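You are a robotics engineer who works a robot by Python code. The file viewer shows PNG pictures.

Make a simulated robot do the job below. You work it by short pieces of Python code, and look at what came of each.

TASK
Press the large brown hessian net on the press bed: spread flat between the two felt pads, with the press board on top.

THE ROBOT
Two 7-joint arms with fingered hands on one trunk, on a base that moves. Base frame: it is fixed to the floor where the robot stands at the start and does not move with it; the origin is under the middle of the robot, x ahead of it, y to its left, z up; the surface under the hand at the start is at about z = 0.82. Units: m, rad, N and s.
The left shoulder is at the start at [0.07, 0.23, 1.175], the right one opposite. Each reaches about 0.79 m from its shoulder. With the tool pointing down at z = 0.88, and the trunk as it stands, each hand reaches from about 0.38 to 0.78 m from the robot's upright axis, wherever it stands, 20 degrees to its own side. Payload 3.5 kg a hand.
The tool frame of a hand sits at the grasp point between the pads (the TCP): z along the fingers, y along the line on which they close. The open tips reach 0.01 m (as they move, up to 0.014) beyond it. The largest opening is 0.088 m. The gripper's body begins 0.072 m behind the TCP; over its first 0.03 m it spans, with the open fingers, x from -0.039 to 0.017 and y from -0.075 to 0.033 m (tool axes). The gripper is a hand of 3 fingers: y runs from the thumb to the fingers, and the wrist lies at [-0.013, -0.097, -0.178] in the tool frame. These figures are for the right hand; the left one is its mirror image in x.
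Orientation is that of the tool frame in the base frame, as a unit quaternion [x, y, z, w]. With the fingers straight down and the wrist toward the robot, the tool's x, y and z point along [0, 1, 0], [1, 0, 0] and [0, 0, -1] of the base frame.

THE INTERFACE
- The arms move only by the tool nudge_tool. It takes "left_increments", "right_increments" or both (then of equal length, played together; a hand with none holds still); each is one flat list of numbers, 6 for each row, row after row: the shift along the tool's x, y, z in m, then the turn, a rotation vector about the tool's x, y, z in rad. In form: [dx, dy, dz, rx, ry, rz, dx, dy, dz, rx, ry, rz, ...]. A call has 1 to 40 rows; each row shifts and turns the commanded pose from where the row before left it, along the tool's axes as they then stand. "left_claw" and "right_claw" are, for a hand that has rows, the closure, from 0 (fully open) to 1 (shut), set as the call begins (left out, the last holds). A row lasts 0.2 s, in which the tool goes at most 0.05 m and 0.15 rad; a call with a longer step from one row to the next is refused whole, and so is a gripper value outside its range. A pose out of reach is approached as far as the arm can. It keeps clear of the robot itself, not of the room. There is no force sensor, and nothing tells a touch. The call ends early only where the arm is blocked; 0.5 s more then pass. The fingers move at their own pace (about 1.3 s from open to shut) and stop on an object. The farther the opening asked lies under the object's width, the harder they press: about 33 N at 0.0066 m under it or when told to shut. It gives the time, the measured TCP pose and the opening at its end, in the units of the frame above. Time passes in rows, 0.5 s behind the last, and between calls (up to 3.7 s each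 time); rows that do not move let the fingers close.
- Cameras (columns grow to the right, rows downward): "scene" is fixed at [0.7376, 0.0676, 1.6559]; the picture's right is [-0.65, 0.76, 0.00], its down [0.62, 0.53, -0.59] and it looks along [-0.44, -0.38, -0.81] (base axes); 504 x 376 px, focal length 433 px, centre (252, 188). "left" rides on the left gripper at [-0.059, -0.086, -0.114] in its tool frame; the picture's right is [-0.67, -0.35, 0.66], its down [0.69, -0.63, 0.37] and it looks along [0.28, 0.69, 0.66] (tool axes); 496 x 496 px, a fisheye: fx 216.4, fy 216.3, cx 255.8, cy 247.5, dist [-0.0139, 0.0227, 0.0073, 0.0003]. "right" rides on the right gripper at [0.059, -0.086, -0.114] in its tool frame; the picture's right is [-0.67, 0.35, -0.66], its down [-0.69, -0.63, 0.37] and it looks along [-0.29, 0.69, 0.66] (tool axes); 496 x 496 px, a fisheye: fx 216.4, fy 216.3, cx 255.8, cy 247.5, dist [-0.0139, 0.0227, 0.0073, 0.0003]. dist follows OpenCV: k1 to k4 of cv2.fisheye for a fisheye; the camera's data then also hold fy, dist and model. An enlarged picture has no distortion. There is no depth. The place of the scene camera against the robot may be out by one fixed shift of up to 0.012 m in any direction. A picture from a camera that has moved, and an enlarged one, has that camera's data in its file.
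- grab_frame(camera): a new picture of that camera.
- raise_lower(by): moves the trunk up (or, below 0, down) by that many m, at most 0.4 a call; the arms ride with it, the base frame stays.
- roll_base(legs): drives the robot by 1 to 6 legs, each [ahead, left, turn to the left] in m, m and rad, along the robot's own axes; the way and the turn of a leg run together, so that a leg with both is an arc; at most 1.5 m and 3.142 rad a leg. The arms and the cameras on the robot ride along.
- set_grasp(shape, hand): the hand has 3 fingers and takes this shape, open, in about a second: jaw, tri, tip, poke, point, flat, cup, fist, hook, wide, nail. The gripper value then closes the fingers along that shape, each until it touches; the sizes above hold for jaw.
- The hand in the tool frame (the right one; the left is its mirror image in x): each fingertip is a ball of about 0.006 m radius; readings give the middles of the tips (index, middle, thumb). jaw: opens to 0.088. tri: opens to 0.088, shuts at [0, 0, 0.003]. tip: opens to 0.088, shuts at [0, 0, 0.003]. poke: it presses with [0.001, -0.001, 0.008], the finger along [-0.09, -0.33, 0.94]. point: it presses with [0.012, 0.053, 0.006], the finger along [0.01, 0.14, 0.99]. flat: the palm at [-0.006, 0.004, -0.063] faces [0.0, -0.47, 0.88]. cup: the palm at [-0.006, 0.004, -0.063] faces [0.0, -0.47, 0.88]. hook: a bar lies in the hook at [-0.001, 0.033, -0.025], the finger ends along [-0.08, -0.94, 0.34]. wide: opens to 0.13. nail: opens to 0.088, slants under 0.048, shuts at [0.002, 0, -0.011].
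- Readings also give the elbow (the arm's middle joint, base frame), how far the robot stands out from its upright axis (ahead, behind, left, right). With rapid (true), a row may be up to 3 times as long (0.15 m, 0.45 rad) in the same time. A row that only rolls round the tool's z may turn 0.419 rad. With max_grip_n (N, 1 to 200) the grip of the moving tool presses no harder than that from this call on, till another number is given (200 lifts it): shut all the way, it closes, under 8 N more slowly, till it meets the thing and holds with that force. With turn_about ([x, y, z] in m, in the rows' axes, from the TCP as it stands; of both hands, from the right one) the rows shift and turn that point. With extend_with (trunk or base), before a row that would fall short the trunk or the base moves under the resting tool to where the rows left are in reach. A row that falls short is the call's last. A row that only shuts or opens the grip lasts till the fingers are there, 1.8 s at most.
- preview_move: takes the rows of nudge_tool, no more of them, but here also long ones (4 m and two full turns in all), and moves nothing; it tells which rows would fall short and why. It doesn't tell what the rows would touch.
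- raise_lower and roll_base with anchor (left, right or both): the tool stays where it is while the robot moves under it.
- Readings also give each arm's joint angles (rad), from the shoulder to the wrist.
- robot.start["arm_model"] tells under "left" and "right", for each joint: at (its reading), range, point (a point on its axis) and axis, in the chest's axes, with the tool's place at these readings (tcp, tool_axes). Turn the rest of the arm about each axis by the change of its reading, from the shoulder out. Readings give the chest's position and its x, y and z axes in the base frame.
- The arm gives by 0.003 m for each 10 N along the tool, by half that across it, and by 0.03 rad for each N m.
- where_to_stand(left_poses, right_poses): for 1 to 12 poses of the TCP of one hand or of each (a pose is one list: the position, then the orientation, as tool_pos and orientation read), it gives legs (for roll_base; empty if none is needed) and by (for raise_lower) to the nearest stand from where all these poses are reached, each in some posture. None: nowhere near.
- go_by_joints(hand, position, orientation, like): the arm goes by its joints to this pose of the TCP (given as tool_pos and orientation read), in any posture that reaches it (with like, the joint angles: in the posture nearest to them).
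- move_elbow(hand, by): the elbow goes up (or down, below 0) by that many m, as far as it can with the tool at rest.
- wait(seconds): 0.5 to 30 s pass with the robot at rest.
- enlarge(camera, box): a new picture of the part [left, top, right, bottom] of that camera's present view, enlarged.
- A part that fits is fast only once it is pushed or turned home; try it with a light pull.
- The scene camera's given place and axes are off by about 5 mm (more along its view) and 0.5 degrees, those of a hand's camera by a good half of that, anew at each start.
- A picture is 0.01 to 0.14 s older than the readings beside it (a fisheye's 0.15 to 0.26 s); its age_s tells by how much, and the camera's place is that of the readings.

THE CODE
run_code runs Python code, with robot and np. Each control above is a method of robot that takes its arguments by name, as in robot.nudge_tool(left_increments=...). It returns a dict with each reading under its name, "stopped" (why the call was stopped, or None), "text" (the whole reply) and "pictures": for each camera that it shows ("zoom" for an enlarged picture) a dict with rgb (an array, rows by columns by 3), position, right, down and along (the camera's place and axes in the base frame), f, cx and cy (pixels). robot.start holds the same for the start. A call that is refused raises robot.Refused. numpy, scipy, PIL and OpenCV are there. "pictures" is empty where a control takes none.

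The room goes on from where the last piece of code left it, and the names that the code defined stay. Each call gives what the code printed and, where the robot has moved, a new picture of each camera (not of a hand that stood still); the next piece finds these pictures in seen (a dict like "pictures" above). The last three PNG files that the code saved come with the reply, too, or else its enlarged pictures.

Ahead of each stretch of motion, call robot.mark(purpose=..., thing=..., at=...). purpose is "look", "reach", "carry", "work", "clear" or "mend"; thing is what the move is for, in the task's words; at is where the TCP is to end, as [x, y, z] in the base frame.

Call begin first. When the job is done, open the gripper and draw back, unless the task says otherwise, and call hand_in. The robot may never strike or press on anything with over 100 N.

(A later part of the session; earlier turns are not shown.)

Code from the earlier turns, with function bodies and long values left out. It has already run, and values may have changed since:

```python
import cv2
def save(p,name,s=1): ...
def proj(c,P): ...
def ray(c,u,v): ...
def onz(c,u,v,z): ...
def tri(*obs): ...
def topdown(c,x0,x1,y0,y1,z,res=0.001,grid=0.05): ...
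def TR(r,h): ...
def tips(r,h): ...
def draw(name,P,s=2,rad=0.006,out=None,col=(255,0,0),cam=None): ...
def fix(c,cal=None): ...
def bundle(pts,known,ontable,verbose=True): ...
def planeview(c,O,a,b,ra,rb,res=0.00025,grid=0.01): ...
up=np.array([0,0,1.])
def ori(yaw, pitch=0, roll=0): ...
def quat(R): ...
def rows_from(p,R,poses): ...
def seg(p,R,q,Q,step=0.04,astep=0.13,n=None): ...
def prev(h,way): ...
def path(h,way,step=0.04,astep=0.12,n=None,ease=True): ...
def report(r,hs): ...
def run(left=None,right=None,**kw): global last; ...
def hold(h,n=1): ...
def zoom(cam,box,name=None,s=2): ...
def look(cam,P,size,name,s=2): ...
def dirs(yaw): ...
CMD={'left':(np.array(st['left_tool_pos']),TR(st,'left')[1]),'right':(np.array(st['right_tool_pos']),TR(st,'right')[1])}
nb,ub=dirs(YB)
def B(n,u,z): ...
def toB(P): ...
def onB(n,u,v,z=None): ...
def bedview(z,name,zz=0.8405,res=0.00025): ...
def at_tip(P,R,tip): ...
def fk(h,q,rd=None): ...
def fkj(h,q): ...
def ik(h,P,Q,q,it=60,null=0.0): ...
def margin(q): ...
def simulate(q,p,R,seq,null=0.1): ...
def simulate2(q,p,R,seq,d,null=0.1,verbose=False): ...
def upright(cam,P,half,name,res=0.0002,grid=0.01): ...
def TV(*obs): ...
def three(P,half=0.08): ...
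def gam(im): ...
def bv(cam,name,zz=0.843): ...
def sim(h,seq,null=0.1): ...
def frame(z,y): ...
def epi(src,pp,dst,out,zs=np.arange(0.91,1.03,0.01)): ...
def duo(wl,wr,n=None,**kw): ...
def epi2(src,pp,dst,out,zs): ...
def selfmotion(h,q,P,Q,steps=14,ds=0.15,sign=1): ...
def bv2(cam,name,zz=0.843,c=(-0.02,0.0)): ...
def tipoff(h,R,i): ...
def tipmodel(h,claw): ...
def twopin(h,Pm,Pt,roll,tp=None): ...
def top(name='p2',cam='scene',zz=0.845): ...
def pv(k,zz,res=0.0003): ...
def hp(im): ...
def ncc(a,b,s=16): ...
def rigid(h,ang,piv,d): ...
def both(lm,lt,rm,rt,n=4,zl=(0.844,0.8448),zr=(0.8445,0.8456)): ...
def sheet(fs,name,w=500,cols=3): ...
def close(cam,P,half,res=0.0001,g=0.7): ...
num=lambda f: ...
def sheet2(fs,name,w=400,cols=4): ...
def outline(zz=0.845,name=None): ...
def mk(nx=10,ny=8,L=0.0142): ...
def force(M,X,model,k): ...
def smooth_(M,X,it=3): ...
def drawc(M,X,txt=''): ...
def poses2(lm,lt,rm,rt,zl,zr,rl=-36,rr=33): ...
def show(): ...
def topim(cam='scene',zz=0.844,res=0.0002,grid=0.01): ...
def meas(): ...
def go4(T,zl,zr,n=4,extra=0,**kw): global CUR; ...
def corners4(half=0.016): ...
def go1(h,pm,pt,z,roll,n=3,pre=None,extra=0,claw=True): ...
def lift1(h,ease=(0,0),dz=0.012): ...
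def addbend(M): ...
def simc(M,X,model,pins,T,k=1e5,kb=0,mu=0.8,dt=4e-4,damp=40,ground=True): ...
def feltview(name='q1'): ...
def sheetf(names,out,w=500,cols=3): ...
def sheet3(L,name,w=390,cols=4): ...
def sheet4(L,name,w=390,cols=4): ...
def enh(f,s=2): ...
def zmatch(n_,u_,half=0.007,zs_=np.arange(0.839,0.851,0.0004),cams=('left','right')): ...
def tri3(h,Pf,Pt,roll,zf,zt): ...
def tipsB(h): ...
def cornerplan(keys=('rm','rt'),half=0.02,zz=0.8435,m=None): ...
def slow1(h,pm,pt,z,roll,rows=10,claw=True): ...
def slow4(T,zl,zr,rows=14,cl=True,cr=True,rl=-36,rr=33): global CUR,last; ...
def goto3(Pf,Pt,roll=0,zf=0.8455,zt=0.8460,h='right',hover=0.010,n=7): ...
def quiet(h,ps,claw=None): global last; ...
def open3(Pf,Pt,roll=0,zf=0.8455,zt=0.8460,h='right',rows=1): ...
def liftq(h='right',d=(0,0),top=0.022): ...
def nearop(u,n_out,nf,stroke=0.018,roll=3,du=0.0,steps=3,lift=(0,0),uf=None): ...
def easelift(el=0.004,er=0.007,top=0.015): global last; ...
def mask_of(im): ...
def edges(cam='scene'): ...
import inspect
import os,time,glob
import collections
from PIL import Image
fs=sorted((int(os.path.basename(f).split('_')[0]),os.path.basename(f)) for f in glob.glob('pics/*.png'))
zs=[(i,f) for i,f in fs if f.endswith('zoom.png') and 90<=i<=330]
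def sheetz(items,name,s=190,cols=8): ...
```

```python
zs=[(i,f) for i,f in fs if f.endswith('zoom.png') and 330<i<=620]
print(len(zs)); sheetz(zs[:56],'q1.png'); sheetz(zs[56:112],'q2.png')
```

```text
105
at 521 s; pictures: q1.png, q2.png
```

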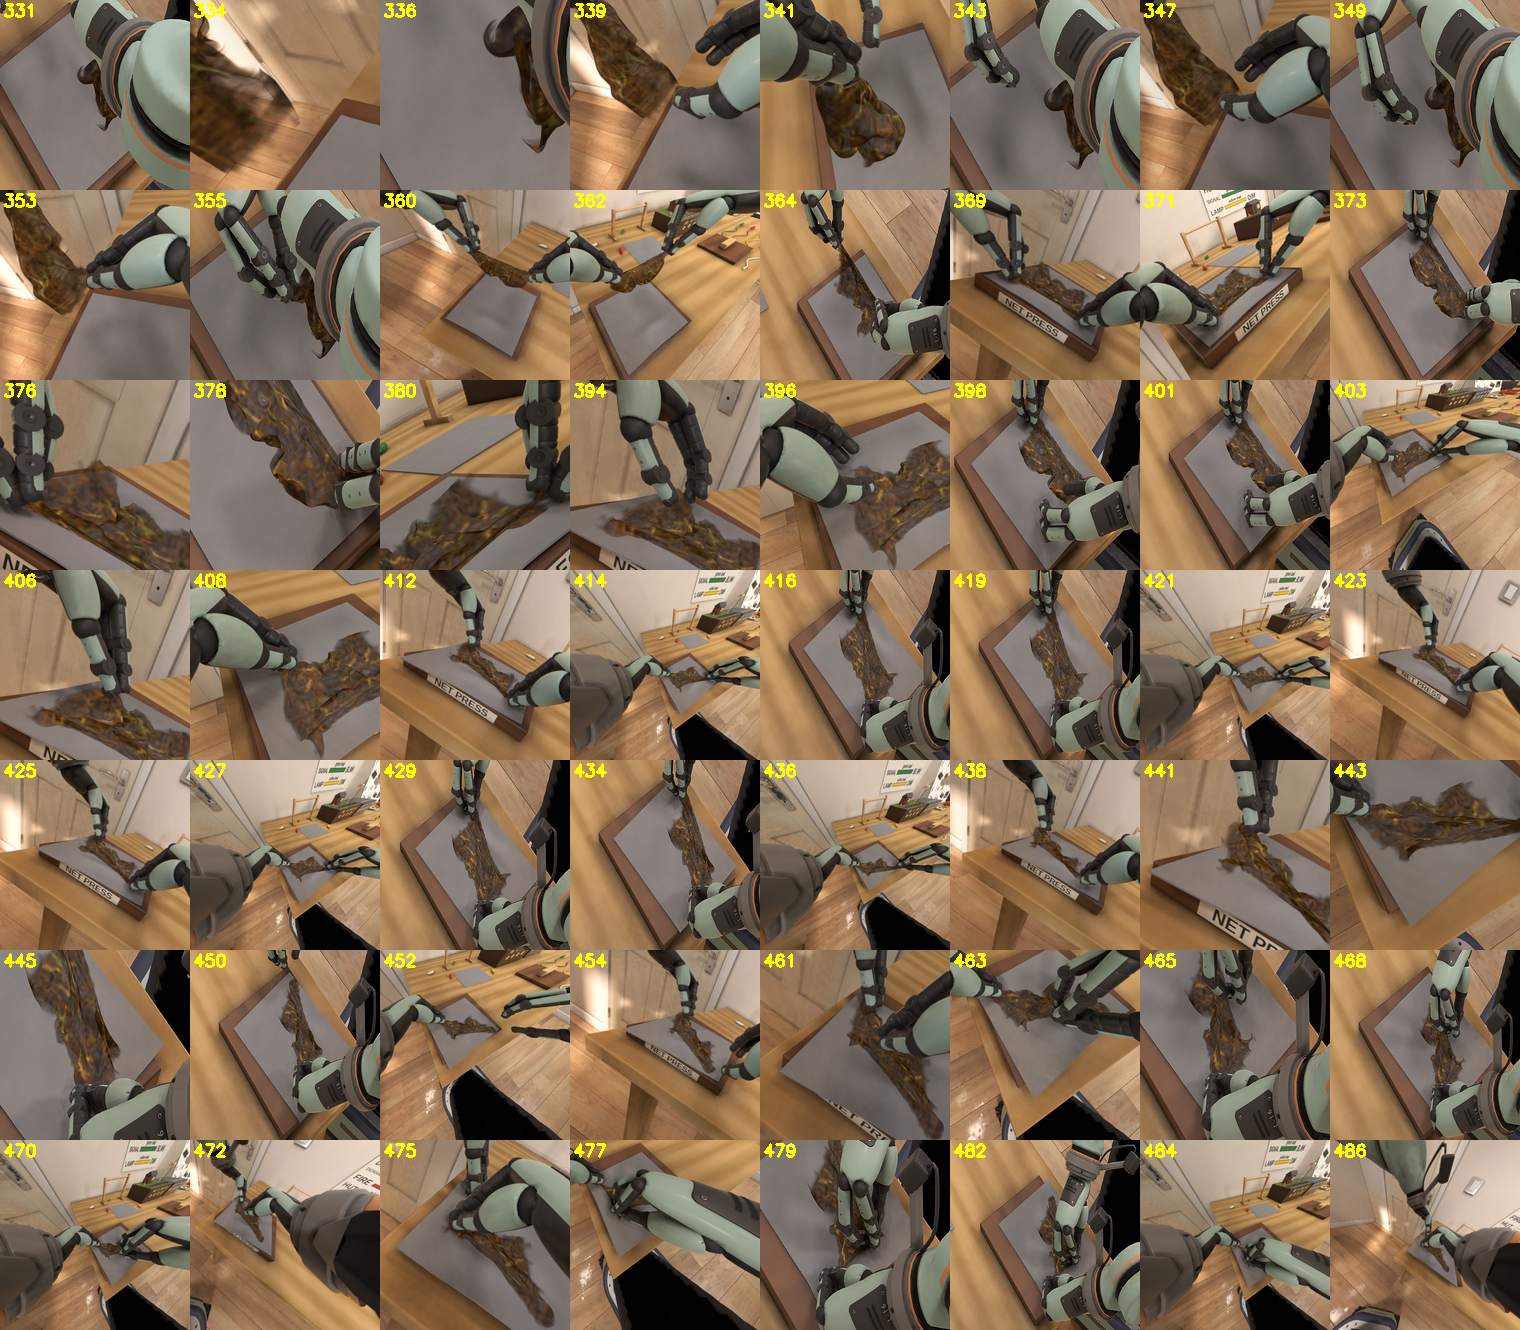

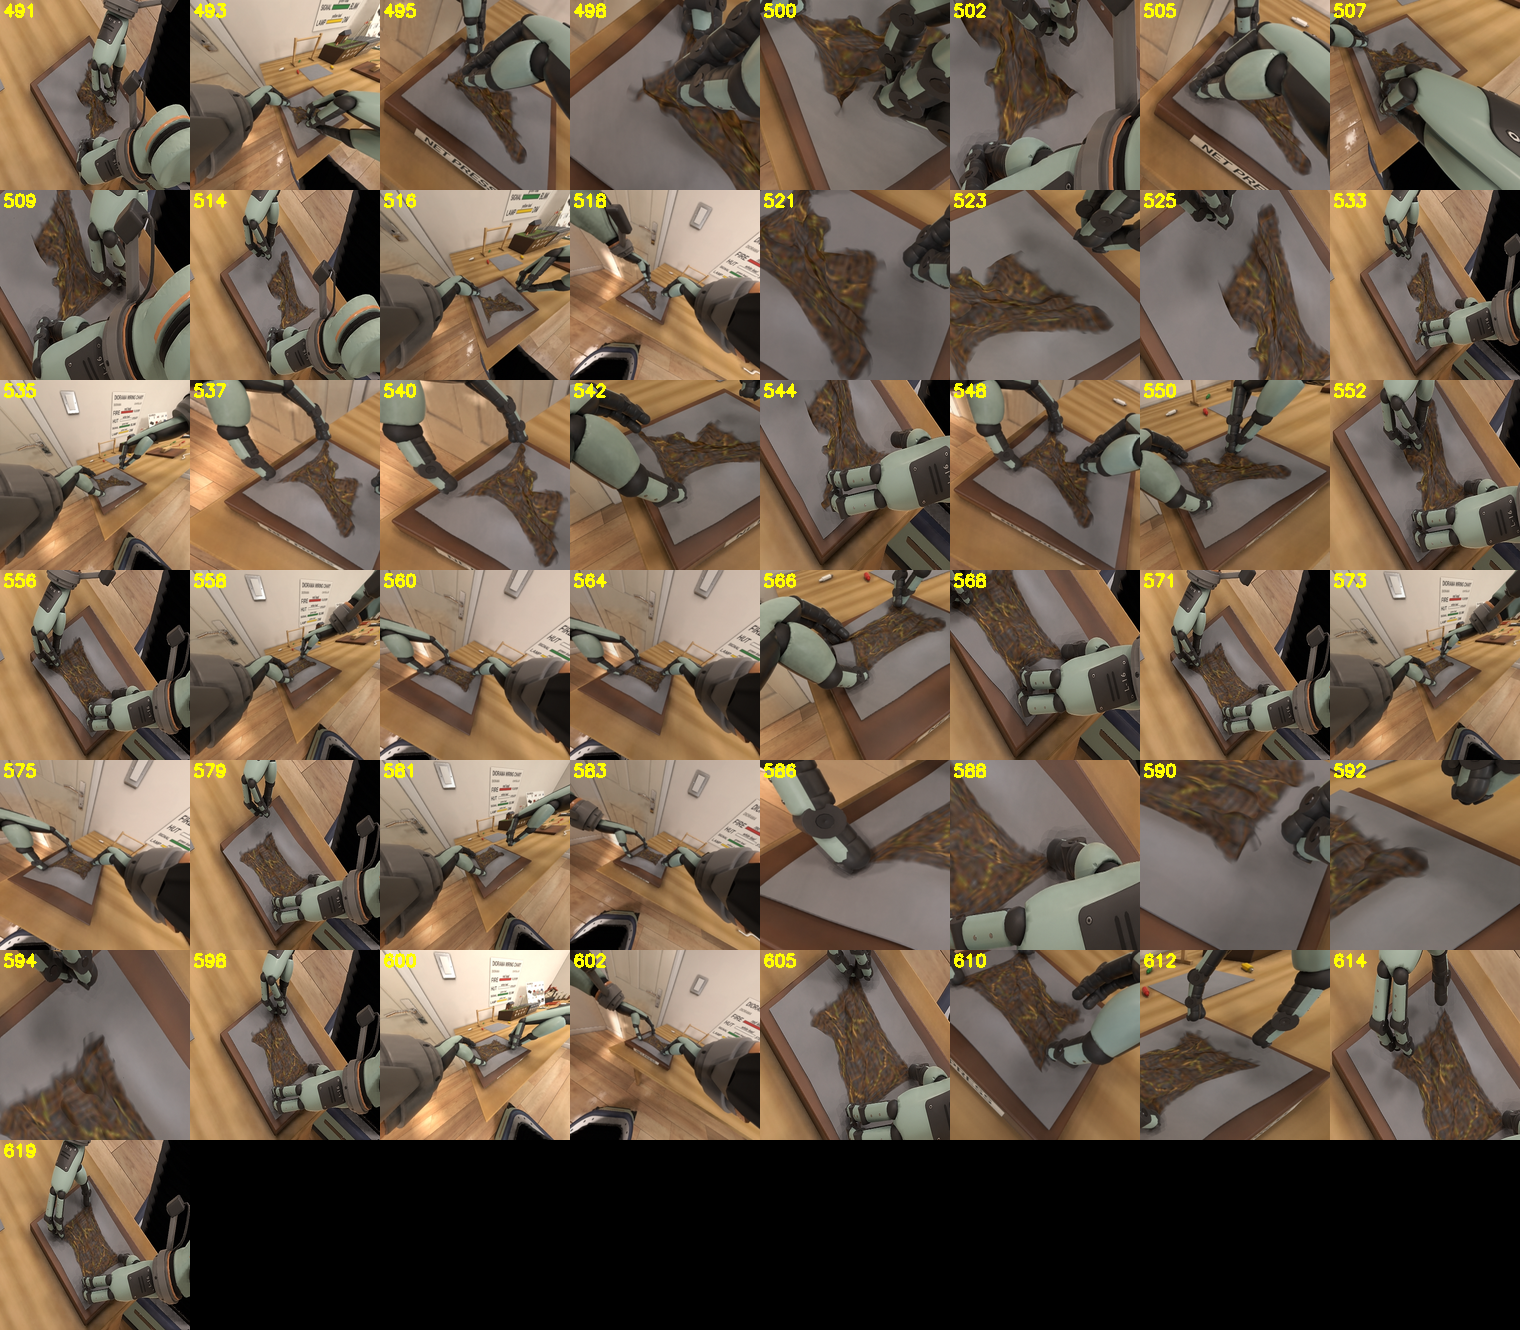

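```python
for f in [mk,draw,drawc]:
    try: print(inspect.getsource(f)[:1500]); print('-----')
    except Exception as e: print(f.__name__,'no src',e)
print(os.cpu_count())
import importlib
for m_ in ('numba','matplotlib'):
    print(m_, importlib.util.find_spec(m_) is not None)
zs=[(i,f) for i,f in fs if f.endswith('zoom.png') and i>620]
print(len(zs))
def pos_of(f):
    return Image.open('pics/'+f).size
sc_=[(i,f) for i,f in zs if pos_of(f)[0]!=pos_of(f)[1]]
print(len(sc_))
sel=sc_[::max(1,len(sc_)//60)][:63]
def sheety(items,name,w=216,h=162,cols=7):
    ims=[]
    for i,f in items:
        im=gam(np.array(Image.open('pics/'+f).convert('RGB').resize((w,h),Image.LANCZOS))).copy(); cv2.putText(im,str(i),(3,16),0,0.55,(255,255,0),2); ims.append(im)
    while len(ims)%cols: ims.append(np.zeros((h,w,3),np.uint8))
    Image.fromarray(np.vstack([np.hstack(ims[k:k+cols]) for k in range(0,len(ims),cols)])).save(name)
sheety(sel,'q1.png')
```

```text
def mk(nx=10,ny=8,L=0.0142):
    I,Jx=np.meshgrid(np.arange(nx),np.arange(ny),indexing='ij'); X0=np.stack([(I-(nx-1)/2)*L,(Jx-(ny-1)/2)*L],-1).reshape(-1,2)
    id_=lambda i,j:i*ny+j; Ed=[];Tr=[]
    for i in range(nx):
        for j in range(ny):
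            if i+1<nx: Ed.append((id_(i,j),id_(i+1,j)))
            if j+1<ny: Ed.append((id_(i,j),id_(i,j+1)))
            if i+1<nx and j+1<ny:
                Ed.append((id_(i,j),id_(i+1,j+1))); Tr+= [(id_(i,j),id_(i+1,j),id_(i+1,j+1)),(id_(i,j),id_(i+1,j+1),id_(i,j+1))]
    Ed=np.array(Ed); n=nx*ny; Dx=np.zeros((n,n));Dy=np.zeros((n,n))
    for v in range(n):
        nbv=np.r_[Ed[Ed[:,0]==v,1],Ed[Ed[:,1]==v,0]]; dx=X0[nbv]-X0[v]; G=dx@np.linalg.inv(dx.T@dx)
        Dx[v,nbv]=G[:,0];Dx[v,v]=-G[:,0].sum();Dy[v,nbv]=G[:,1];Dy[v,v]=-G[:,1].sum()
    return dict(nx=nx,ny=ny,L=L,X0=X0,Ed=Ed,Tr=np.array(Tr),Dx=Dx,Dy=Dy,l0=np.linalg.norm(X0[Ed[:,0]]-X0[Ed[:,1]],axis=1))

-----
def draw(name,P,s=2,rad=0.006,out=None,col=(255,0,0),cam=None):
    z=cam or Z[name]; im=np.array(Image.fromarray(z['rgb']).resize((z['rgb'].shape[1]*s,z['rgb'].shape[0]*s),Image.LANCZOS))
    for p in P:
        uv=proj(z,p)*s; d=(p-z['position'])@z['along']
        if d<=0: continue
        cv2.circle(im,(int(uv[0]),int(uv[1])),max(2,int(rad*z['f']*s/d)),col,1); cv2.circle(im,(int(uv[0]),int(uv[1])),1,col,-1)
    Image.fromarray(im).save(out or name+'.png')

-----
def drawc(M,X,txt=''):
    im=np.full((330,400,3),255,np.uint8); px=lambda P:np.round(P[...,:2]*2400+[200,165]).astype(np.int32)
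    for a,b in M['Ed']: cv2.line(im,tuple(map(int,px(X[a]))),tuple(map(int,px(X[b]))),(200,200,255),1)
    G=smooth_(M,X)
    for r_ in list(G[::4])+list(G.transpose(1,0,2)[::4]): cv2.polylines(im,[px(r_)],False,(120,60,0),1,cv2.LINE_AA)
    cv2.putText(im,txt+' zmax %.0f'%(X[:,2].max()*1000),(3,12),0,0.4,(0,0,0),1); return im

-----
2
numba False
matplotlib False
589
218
at 521 s; pictures: q1.png
```

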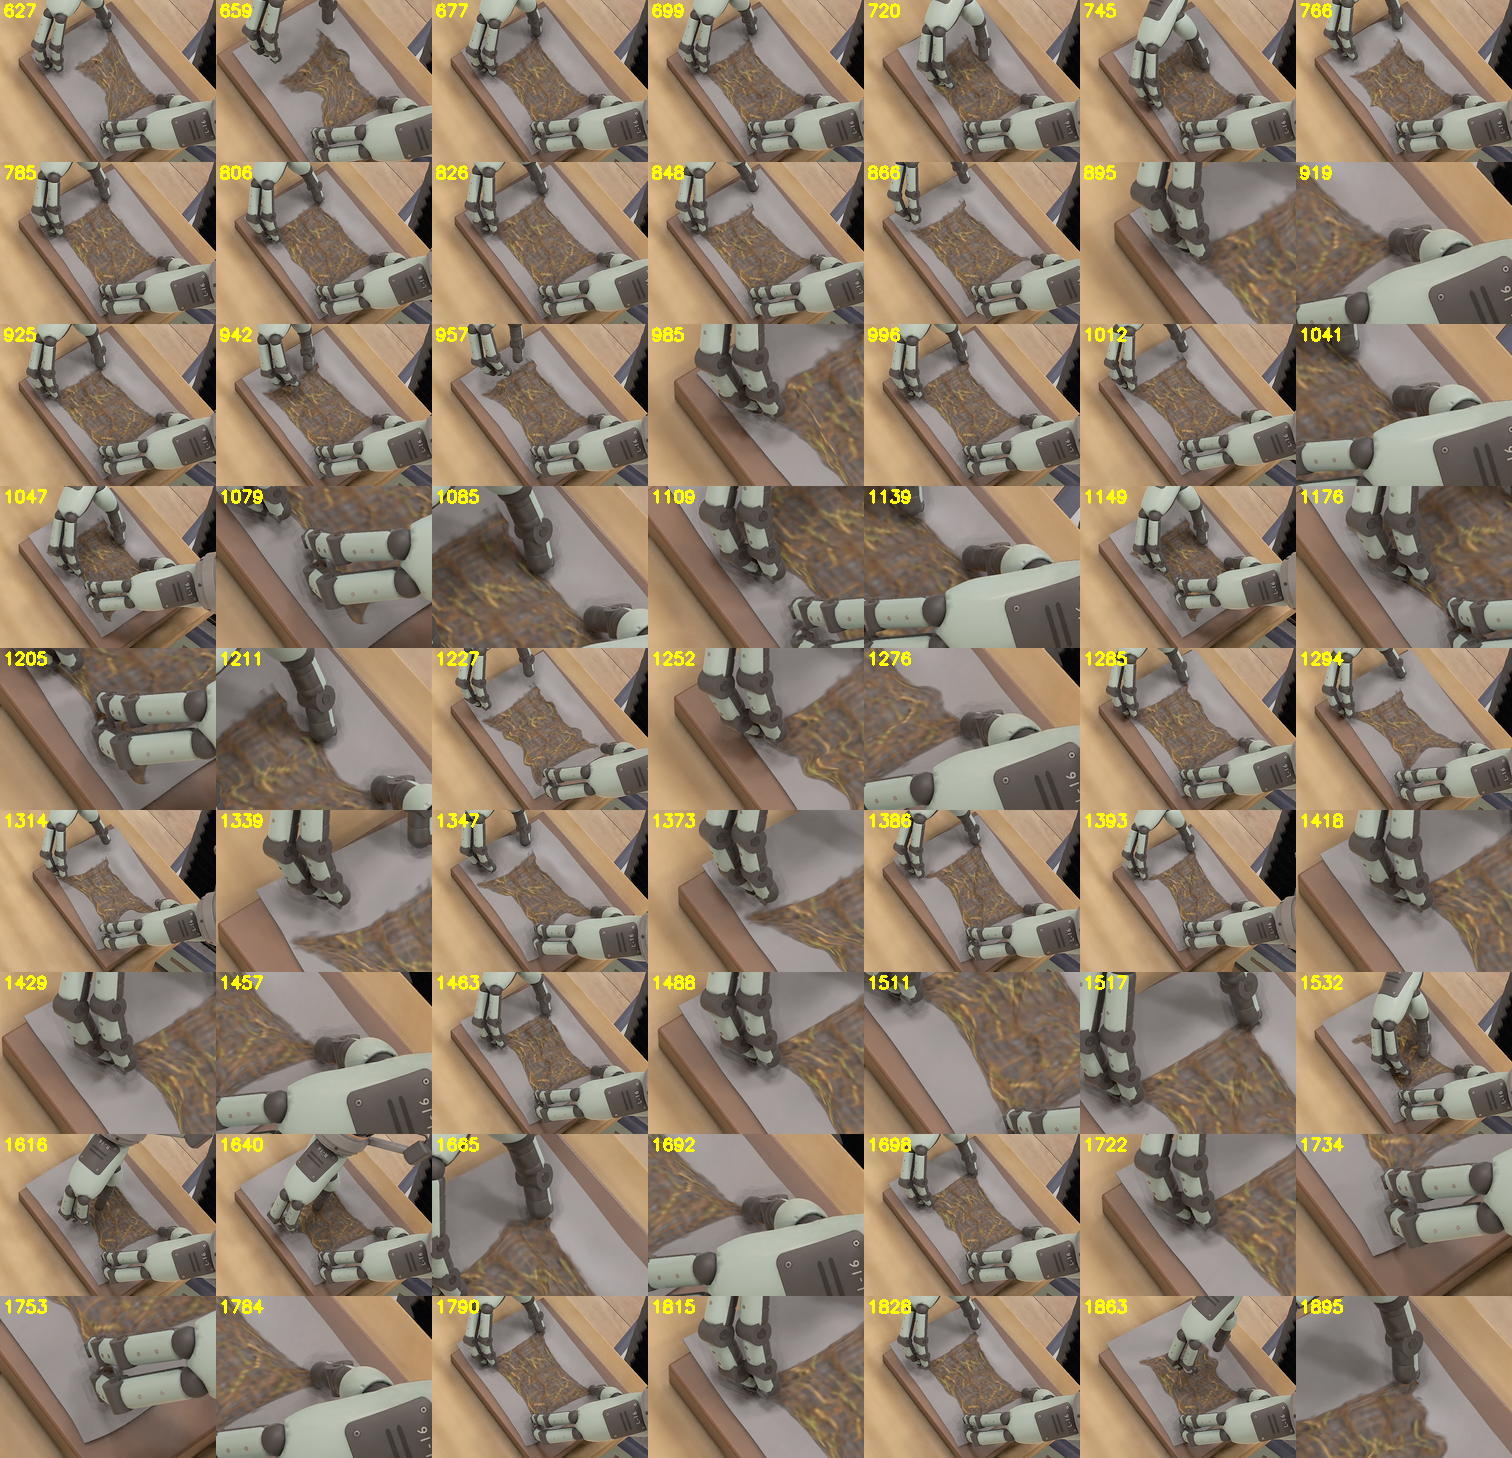

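```python
import time
def simv(M,X,T,k,kb,pins=None,ground=True,mu=0.8,dt=3e-4,damp=8,model='vert',Vv=None,ke=0,acc=None):
    X=X.copy(); Vv=np.zeros_like(X) if Vv is None else Vv; N=int(T/dt)
    for s in range(N):
        F=force(M,X,model,k)-kb*(M['Q']@X)+[0,0,-9.8]-damp*Vv
        if ke: F+=force(M,X,'edge',ke)
        Vv+=dt*F
        if ground:
            c=X[:,2]+dt*Vv[:,2]<0; dv=np.where(c,-X[:,2]/dt-Vv[:,2],0); Vv[:,2]+=dv
            vt=np.linalg.norm(Vv[:,:2],axis=1); Vv[:,:2]*=np.maximum(0,1-mu*dv/np.maximum(vt,1e-9))[:,None]
        X+=dt*Vv
        if pins:
            for i,p in pins(s*dt).items(): X[i]=p; Vv[i]=0
    return X
def area(M,X):
    a=X[M['Tr'][:,1]]-X[M['Tr'][:,0]]; b=X[M['Tr'][:,2]]-X[M['Tr'][:,0]]; s=(a[:,0]*b[:,1]-a[:,1]*b[:,0])/2
    A0=(M['nx']-1)*(M['ny']-1)*M['L']**2; return abs(s.sum())/A0,np.abs(s).sum()/A0
def scen(nx,ny,k,kb,seed=0,damp=15):
    L=0.13/(nx-1); M=mk(nx,ny,L); addbend(M); rng=np.random.default_rng(seed); X0=M['X0']
    X=np.c_[X0[:,0],0.006*np.tanh(X0[:,1]/0.006),0.2-np.abs(X0[:,1])]+rng.normal(0,0.0005,(nx*ny,3))
    c=[0,ny-1,(nx-1)*ny,nx*ny-1]; mid=(nx//2)*ny+ny//2; pm=X[mid].copy()
    X=simv(M,X,0.5,k,kb,lambda t:{mid:pm},ground=False,damp=damp); p0=X[0].copy()
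    X=simv(M,X,0.8,k,kb,lambda t:{0:p0},ground=False,damp=damp); H=X.copy()
    X[:,2]-=X[:,2].min(); S={i:X[i].copy() for i in c}; G={i:np.r_[np.sign(X0[i])*[0.055,0.042],0] for i in c}
    X=simv(M,X,1.2,k,kb,lambda t:{i:S[i]+(G[i]-S[i])*min(1,t/0.9) for i in c},damp=damp); P=X.copy()
    X=simv(M,X,0.5,k,kb,damp=damp)
    Hh=H-H.mean(0)
    return M,X,np.hstack([drawc(M,Hh[:,[0,2,1]]*[1,-1,0],'hang %d k%.0e kb%.0e'%(nx,k,kb)),drawc(M,P,'pull'),drawc(M,X,'rel %.2f %.2f'%area(M,X))])
t0=time.time(); rows=[]
for nx,ny,k,kb in [(10,8,1e5,100),(10,8,1e5,1500),(10,8,1e6,1500),(7,6,1e5,300)]:
    rows.append(scen(nx,ny,k,kb)[2])
save(np.vstack(rows),'q1.png'); print(time.time()-t0)
```

```text
5.3959009647369385
at 521 s; pictures: q1.png
```

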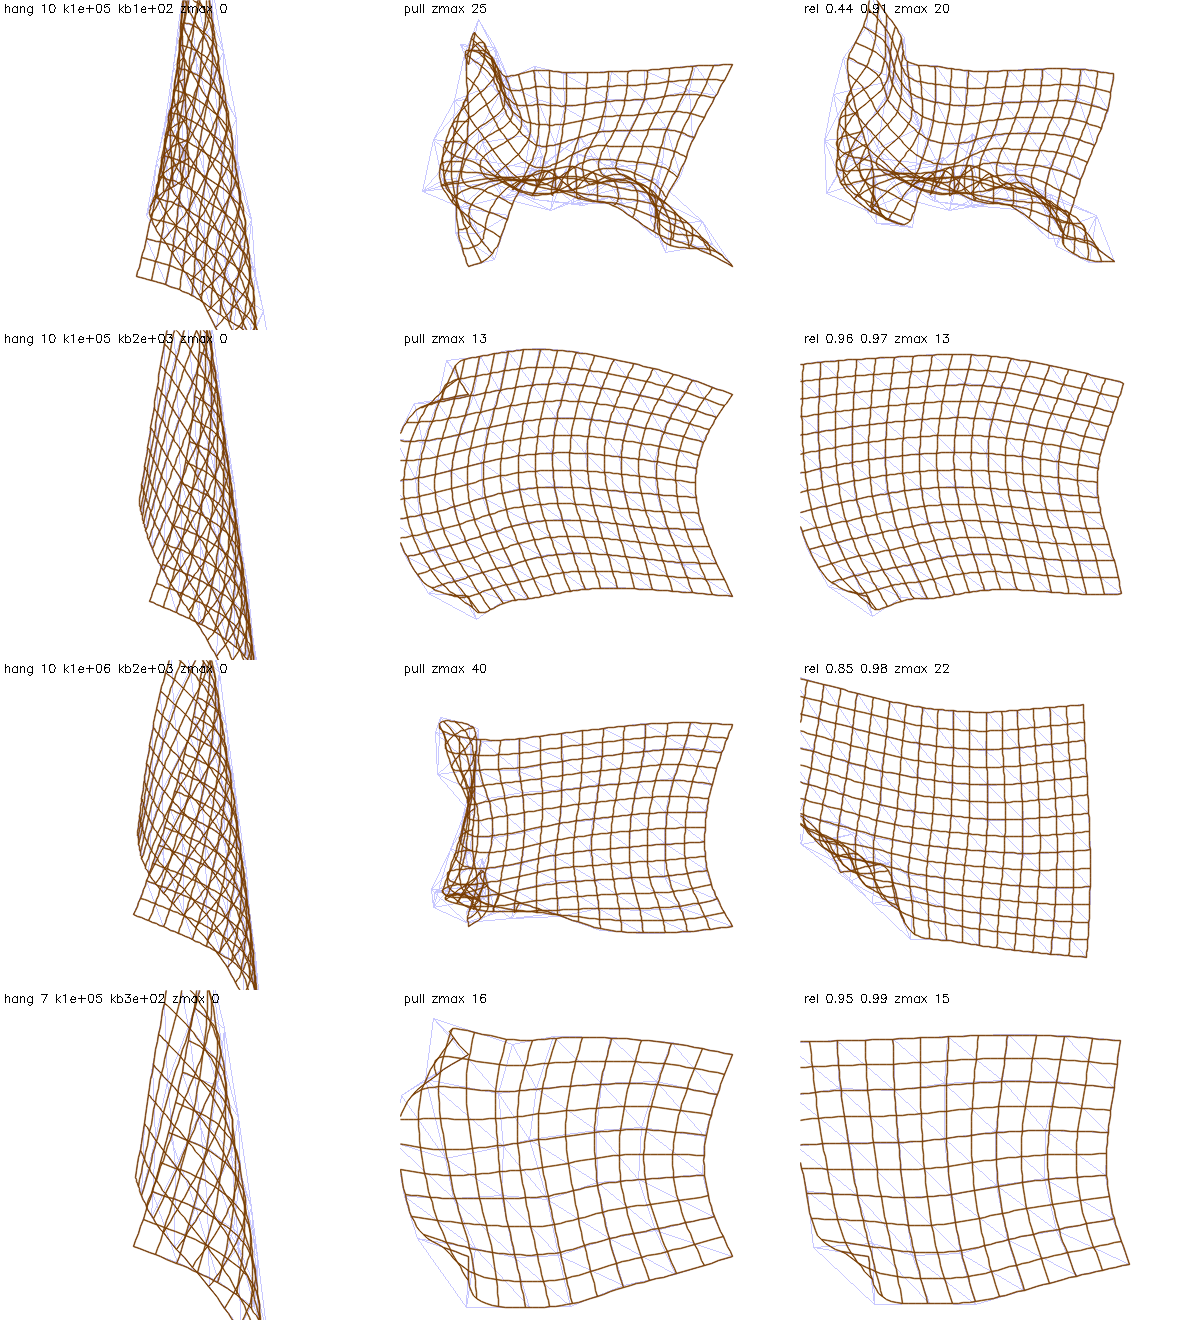

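```python
def farop(u,n_out,gap=0.020,inside=0.002,stroke=0.015,yaw=0,roll=0,steps=3,lift=(0,0),pre=None,zf=0.8455,zt=0.846,top=0.022):
    d=np.array([np.cos(np.radians(yaw)),np.sin(np.radians(yaw))]); Pf=np.array([n_out-inside,u]); Pt=Pf-gap*d
    robot.mark(purpose='work',thing='large brown hessian net',at=[float(v) for v in B(*((Pf+Pt+stroke*d)/2),0.849)])
    P1,R1,c1,y1=tri3('right',Pf,Pt,roll,0.858,0.858); P2,R2,c2,_=tri3('right',Pf,Pt,roll,zf,zt)
    print('cam',toB(P2+R2@np.array([0.059,-0.086,-0.114])),'yaw %.1f claw %.2f'%(y1[0],c2))
    ps=path('right',(pre or [])+[(P1+0.005*up,R1),(P2+0.007*up,R2),(P2,R2)],n=11); t=robot.preview_move(right_increments=rows_from(*CMD['right'],ps))['text']; assert t.startswith('every row'),t
    quiet('right',ps,c1)
    for k in range(1,steps+1): open3(Pf+d*stroke*k/steps,Pt,roll,zf,zt)
    liftq(d=lift,top=top)
T0={c:topim(c,res=0.00016) for c in ('scene','right','left')}
farop(-0.020,0.0375,gap=0.022)
T1={c:topim(c,res=0.00016) for c in ('scene','right','left')}
def pair(a,b,name,s=0.75): save(cv2.resize(np.hstack([a,b]),None,fx=s,fy=s,interpolation=cv2.INTER_AREA),name)
pair(T0['left'],T1['left'],'q1.png'); pair(T0['scene'],T1['scene'],'q2.png')
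```

```text
cam [-0.0633  0.0314  0.9655] yaw 5.7 claw 0.91
None [(0.0346, -0.0092, 0.848), (0.0364, -0.0234, 0.8475), (0.0158, -0.016, 0.8479)]
None [(0.0387, -0.01, 0.8487), (0.0402, -0.0233, 0.8479), (0.0154, -0.0148, 0.8485)]
None [(0.043, -0.009, 0.8483), (0.0443, -0.0223, 0.8475), (0.0179, -0.0157, 0.8488)]
None [(0.0491, -0.0085, 0.8472), (0.052, -0.0219, 0.8486), (0.0156, -0.0153, 0.849)]
None [(0.0516, -0.0096, 0.8653), (0.0522, -0.0232, 0.8651), (0.0165, -0.0161, 0.8669)]
at 527 s; pictures: scene, right, q1.png, q2.png
```

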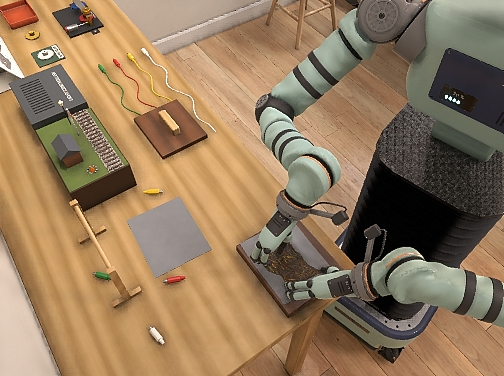

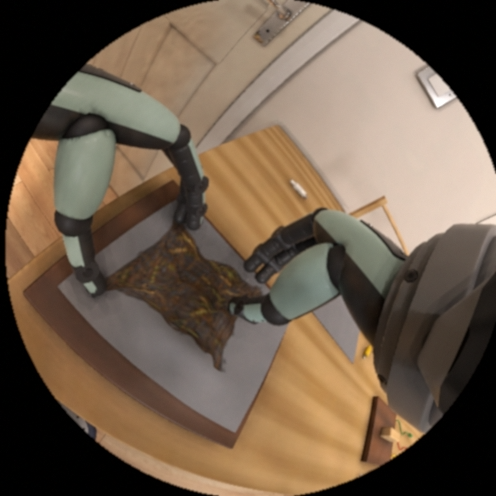

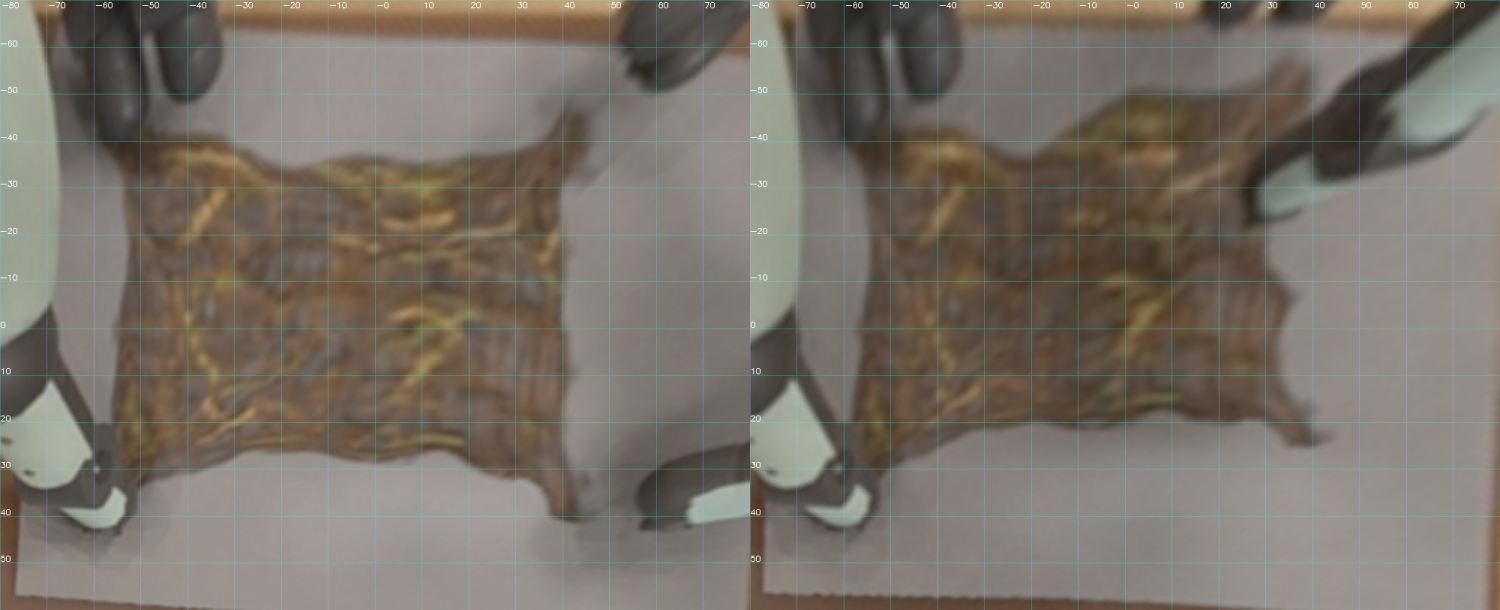

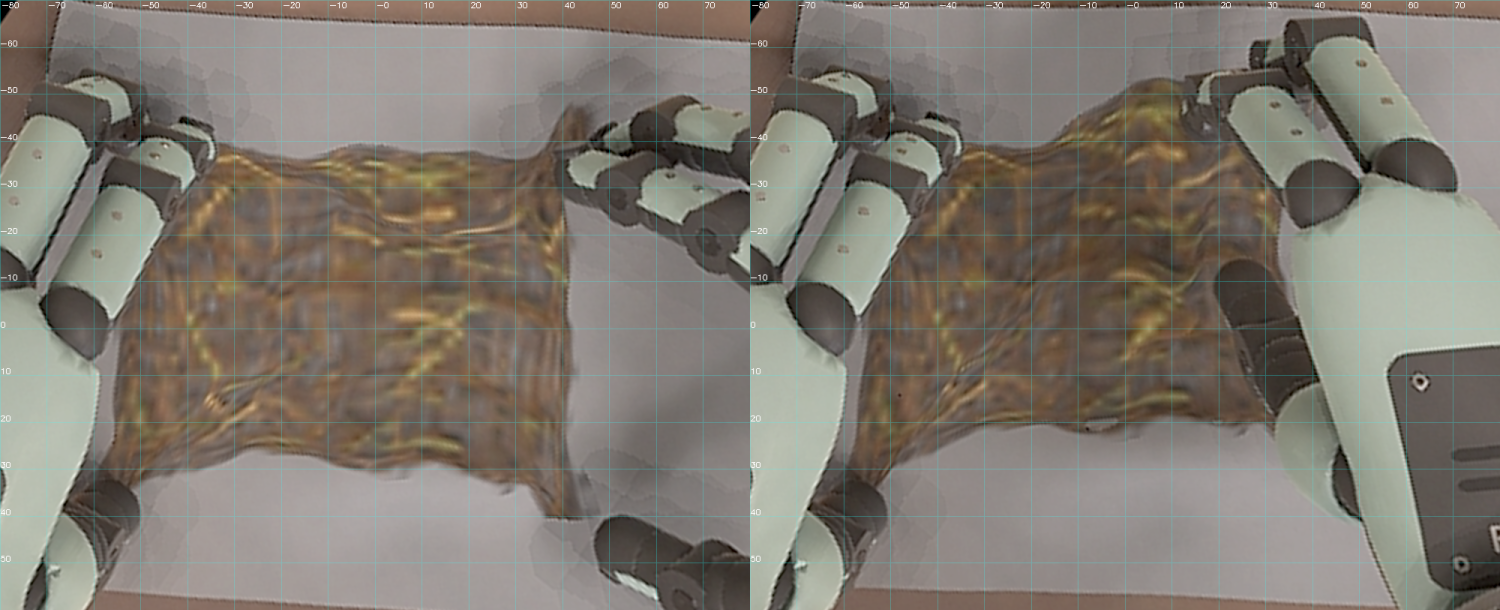

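```python
def thumbdrag_start(Pt,zt=0.8465,sep=0.036,yaw=0,zf=0.854,n=8,to=None):
    d=np.array([np.cos(np.radians(yaw)),np.sin(np.radians(yaw))]); Pt=np.array(Pt); Pf=Pt+sep*d
    P2,R2,c2,y=tri3('right',Pf,Pt,0,zf,zt); print('yaw,pitch',y,'cam',toB(P2+R2@np.array([0.059,-0.086,-0.114])))
    ps=path('right',[(P2+0.013*up,R2),(P2+0.005*up,R2),(P2,R2)],n=n); t=robot.preview_move(right_increments=rows_from(*CMD['right'],ps))['text']; assert t.startswith('every row'),t
    quiet('right',ps,c2)
def drag(h,dn,du,rows):
    p,R_=CMD[h]; quiet(h,[(p+(dn*nb+du*ub)*k/rows,R_) for k in range(1,rows+1)])
robot.mark(purpose='work',thing='large brown hessian net',at=[float(v) for v in B(-0.015,-0.020,0.853)])
thumbdrag_start((-0.0165,-0.020))
drag('right',-0.016,-0.002,8)
T2={c:topim(c,res=0.00016) for c in ('scene','right','left')}
pair(T1['left'],T2['left'],'q1.png'); pair(T1['scene'],T2['scene'],'q2.png')
```

```text
yaw,pitch (np.float64(3.418799196078261), np.float64(12.067461134295437)) cam [-0.1101  0.0333  0.9468]
None [(0.019, -0.0078, 0.8547), (0.0196, -0.0215, 0.8545), (-0.0136, -0.0152, 0.8488)]
None [(0.0071, -0.0098, 0.8541), (0.0076, -0.0235, 0.8538), (-0.0275, -0.0156, 0.8483)]
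at 531 s; pictures: scene, right, q1.png, q2.png
```

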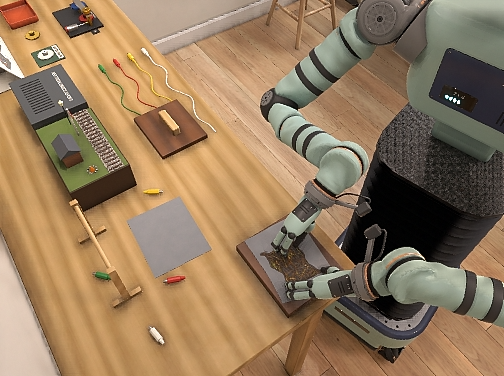

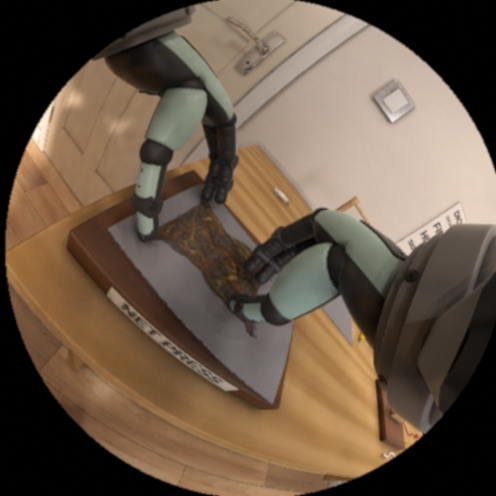

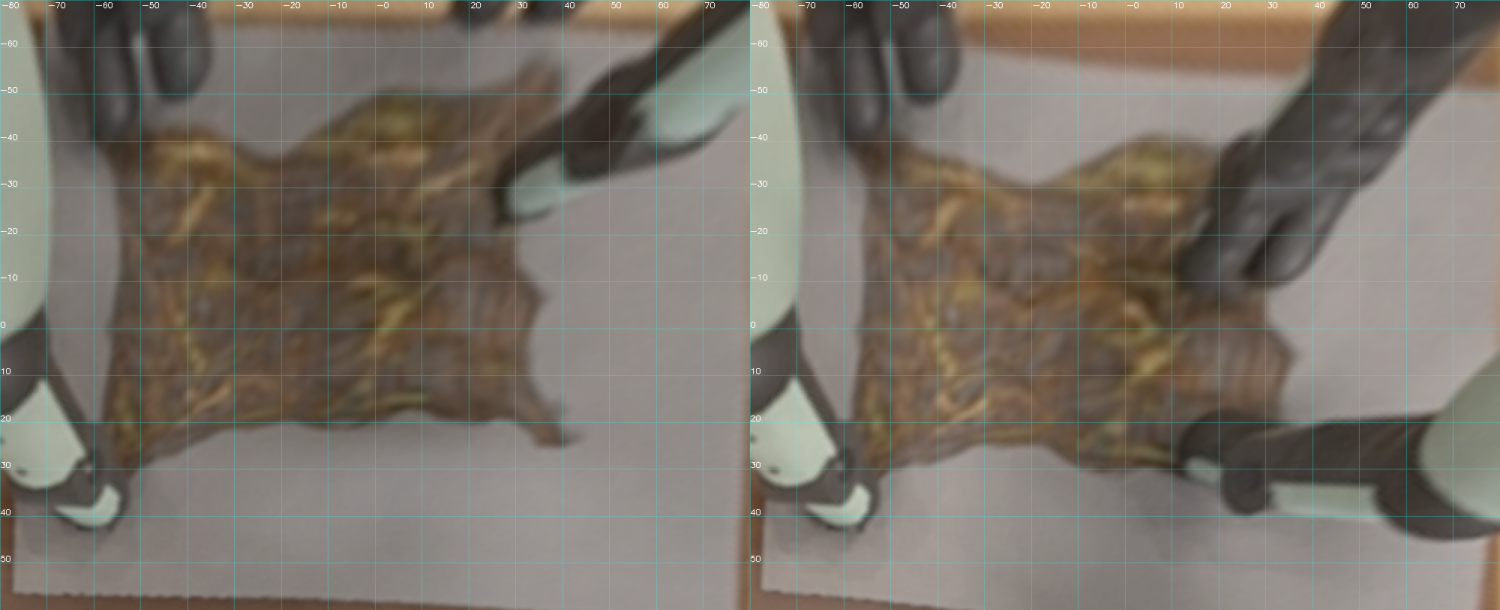

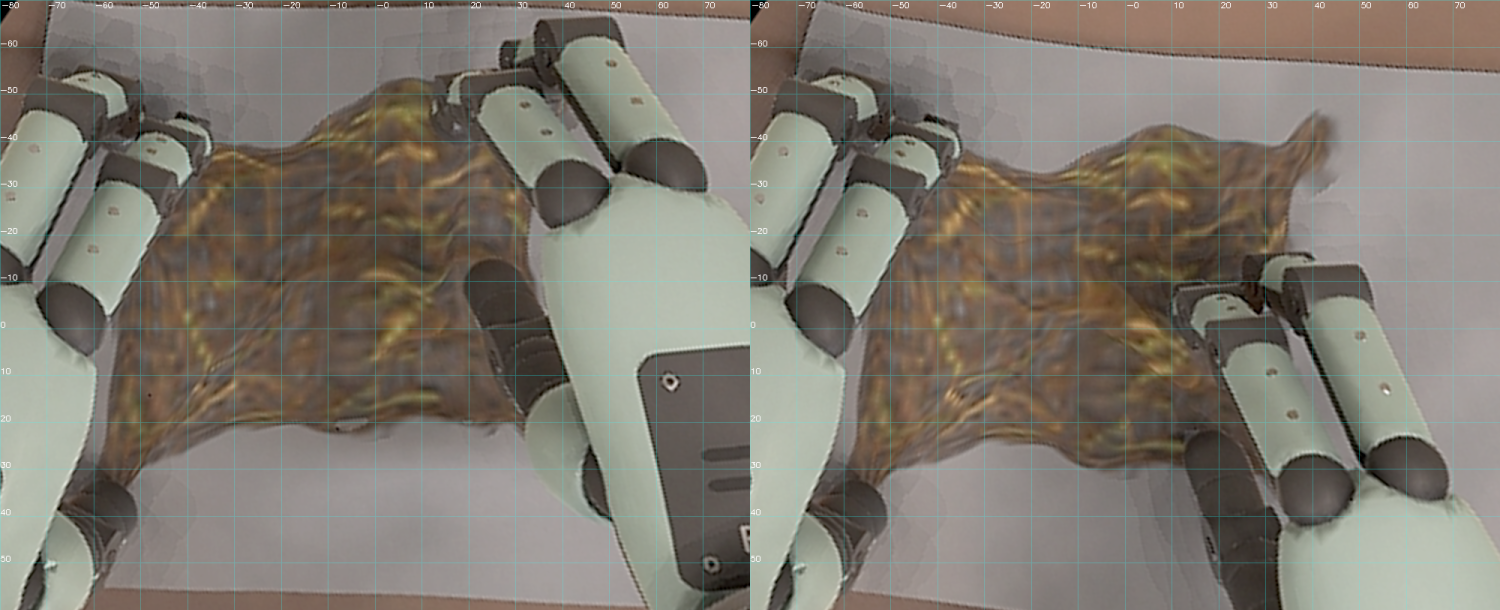

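```python
robot.mark(purpose='mend',thing='felt pad',at=[float(v) for v in B(0.010,-0.024,0.86)])
p,R_=CMD['right']
quiet('right',[(p+0.002*nb+0.001*up,R_),(p+0.003*nb+0.003*up,R_),(p+0.003*nb+0.007*up,R_),(p+0.003*nb+0.012*up,R_)])
P1,R1,c1,y1=tri3('right',(0.049,-0.027),(-0.030,-0.022),0,0.858,0.858); print(y1,c1)
quiet('right',path('right',[(P1,R1)],n=5),c1)
T3={c:topim(c,res=0.00016) for c in ('scene','right','left')}
pair(T3['left'],T3['right'],'q1.png'); pair(T2['scene'],T3['scene'],'q2.png')
```

```text
None [(0.0062, -0.0114, 0.8622), (0.0068, -0.0251, 0.862), (-0.0357, -0.0207, 0.8531)]
(np.float64(-2.1392045429283613), np.float64(0.7756377380933777)) 0.23821905134145432
None [(0.0499, -0.0158, 0.855), (0.0499, -0.0293, 0.8546), (-0.0302, -0.0176, 0.855)]
at 534 s; pictures: scene, right, q1.png, q2.png
```

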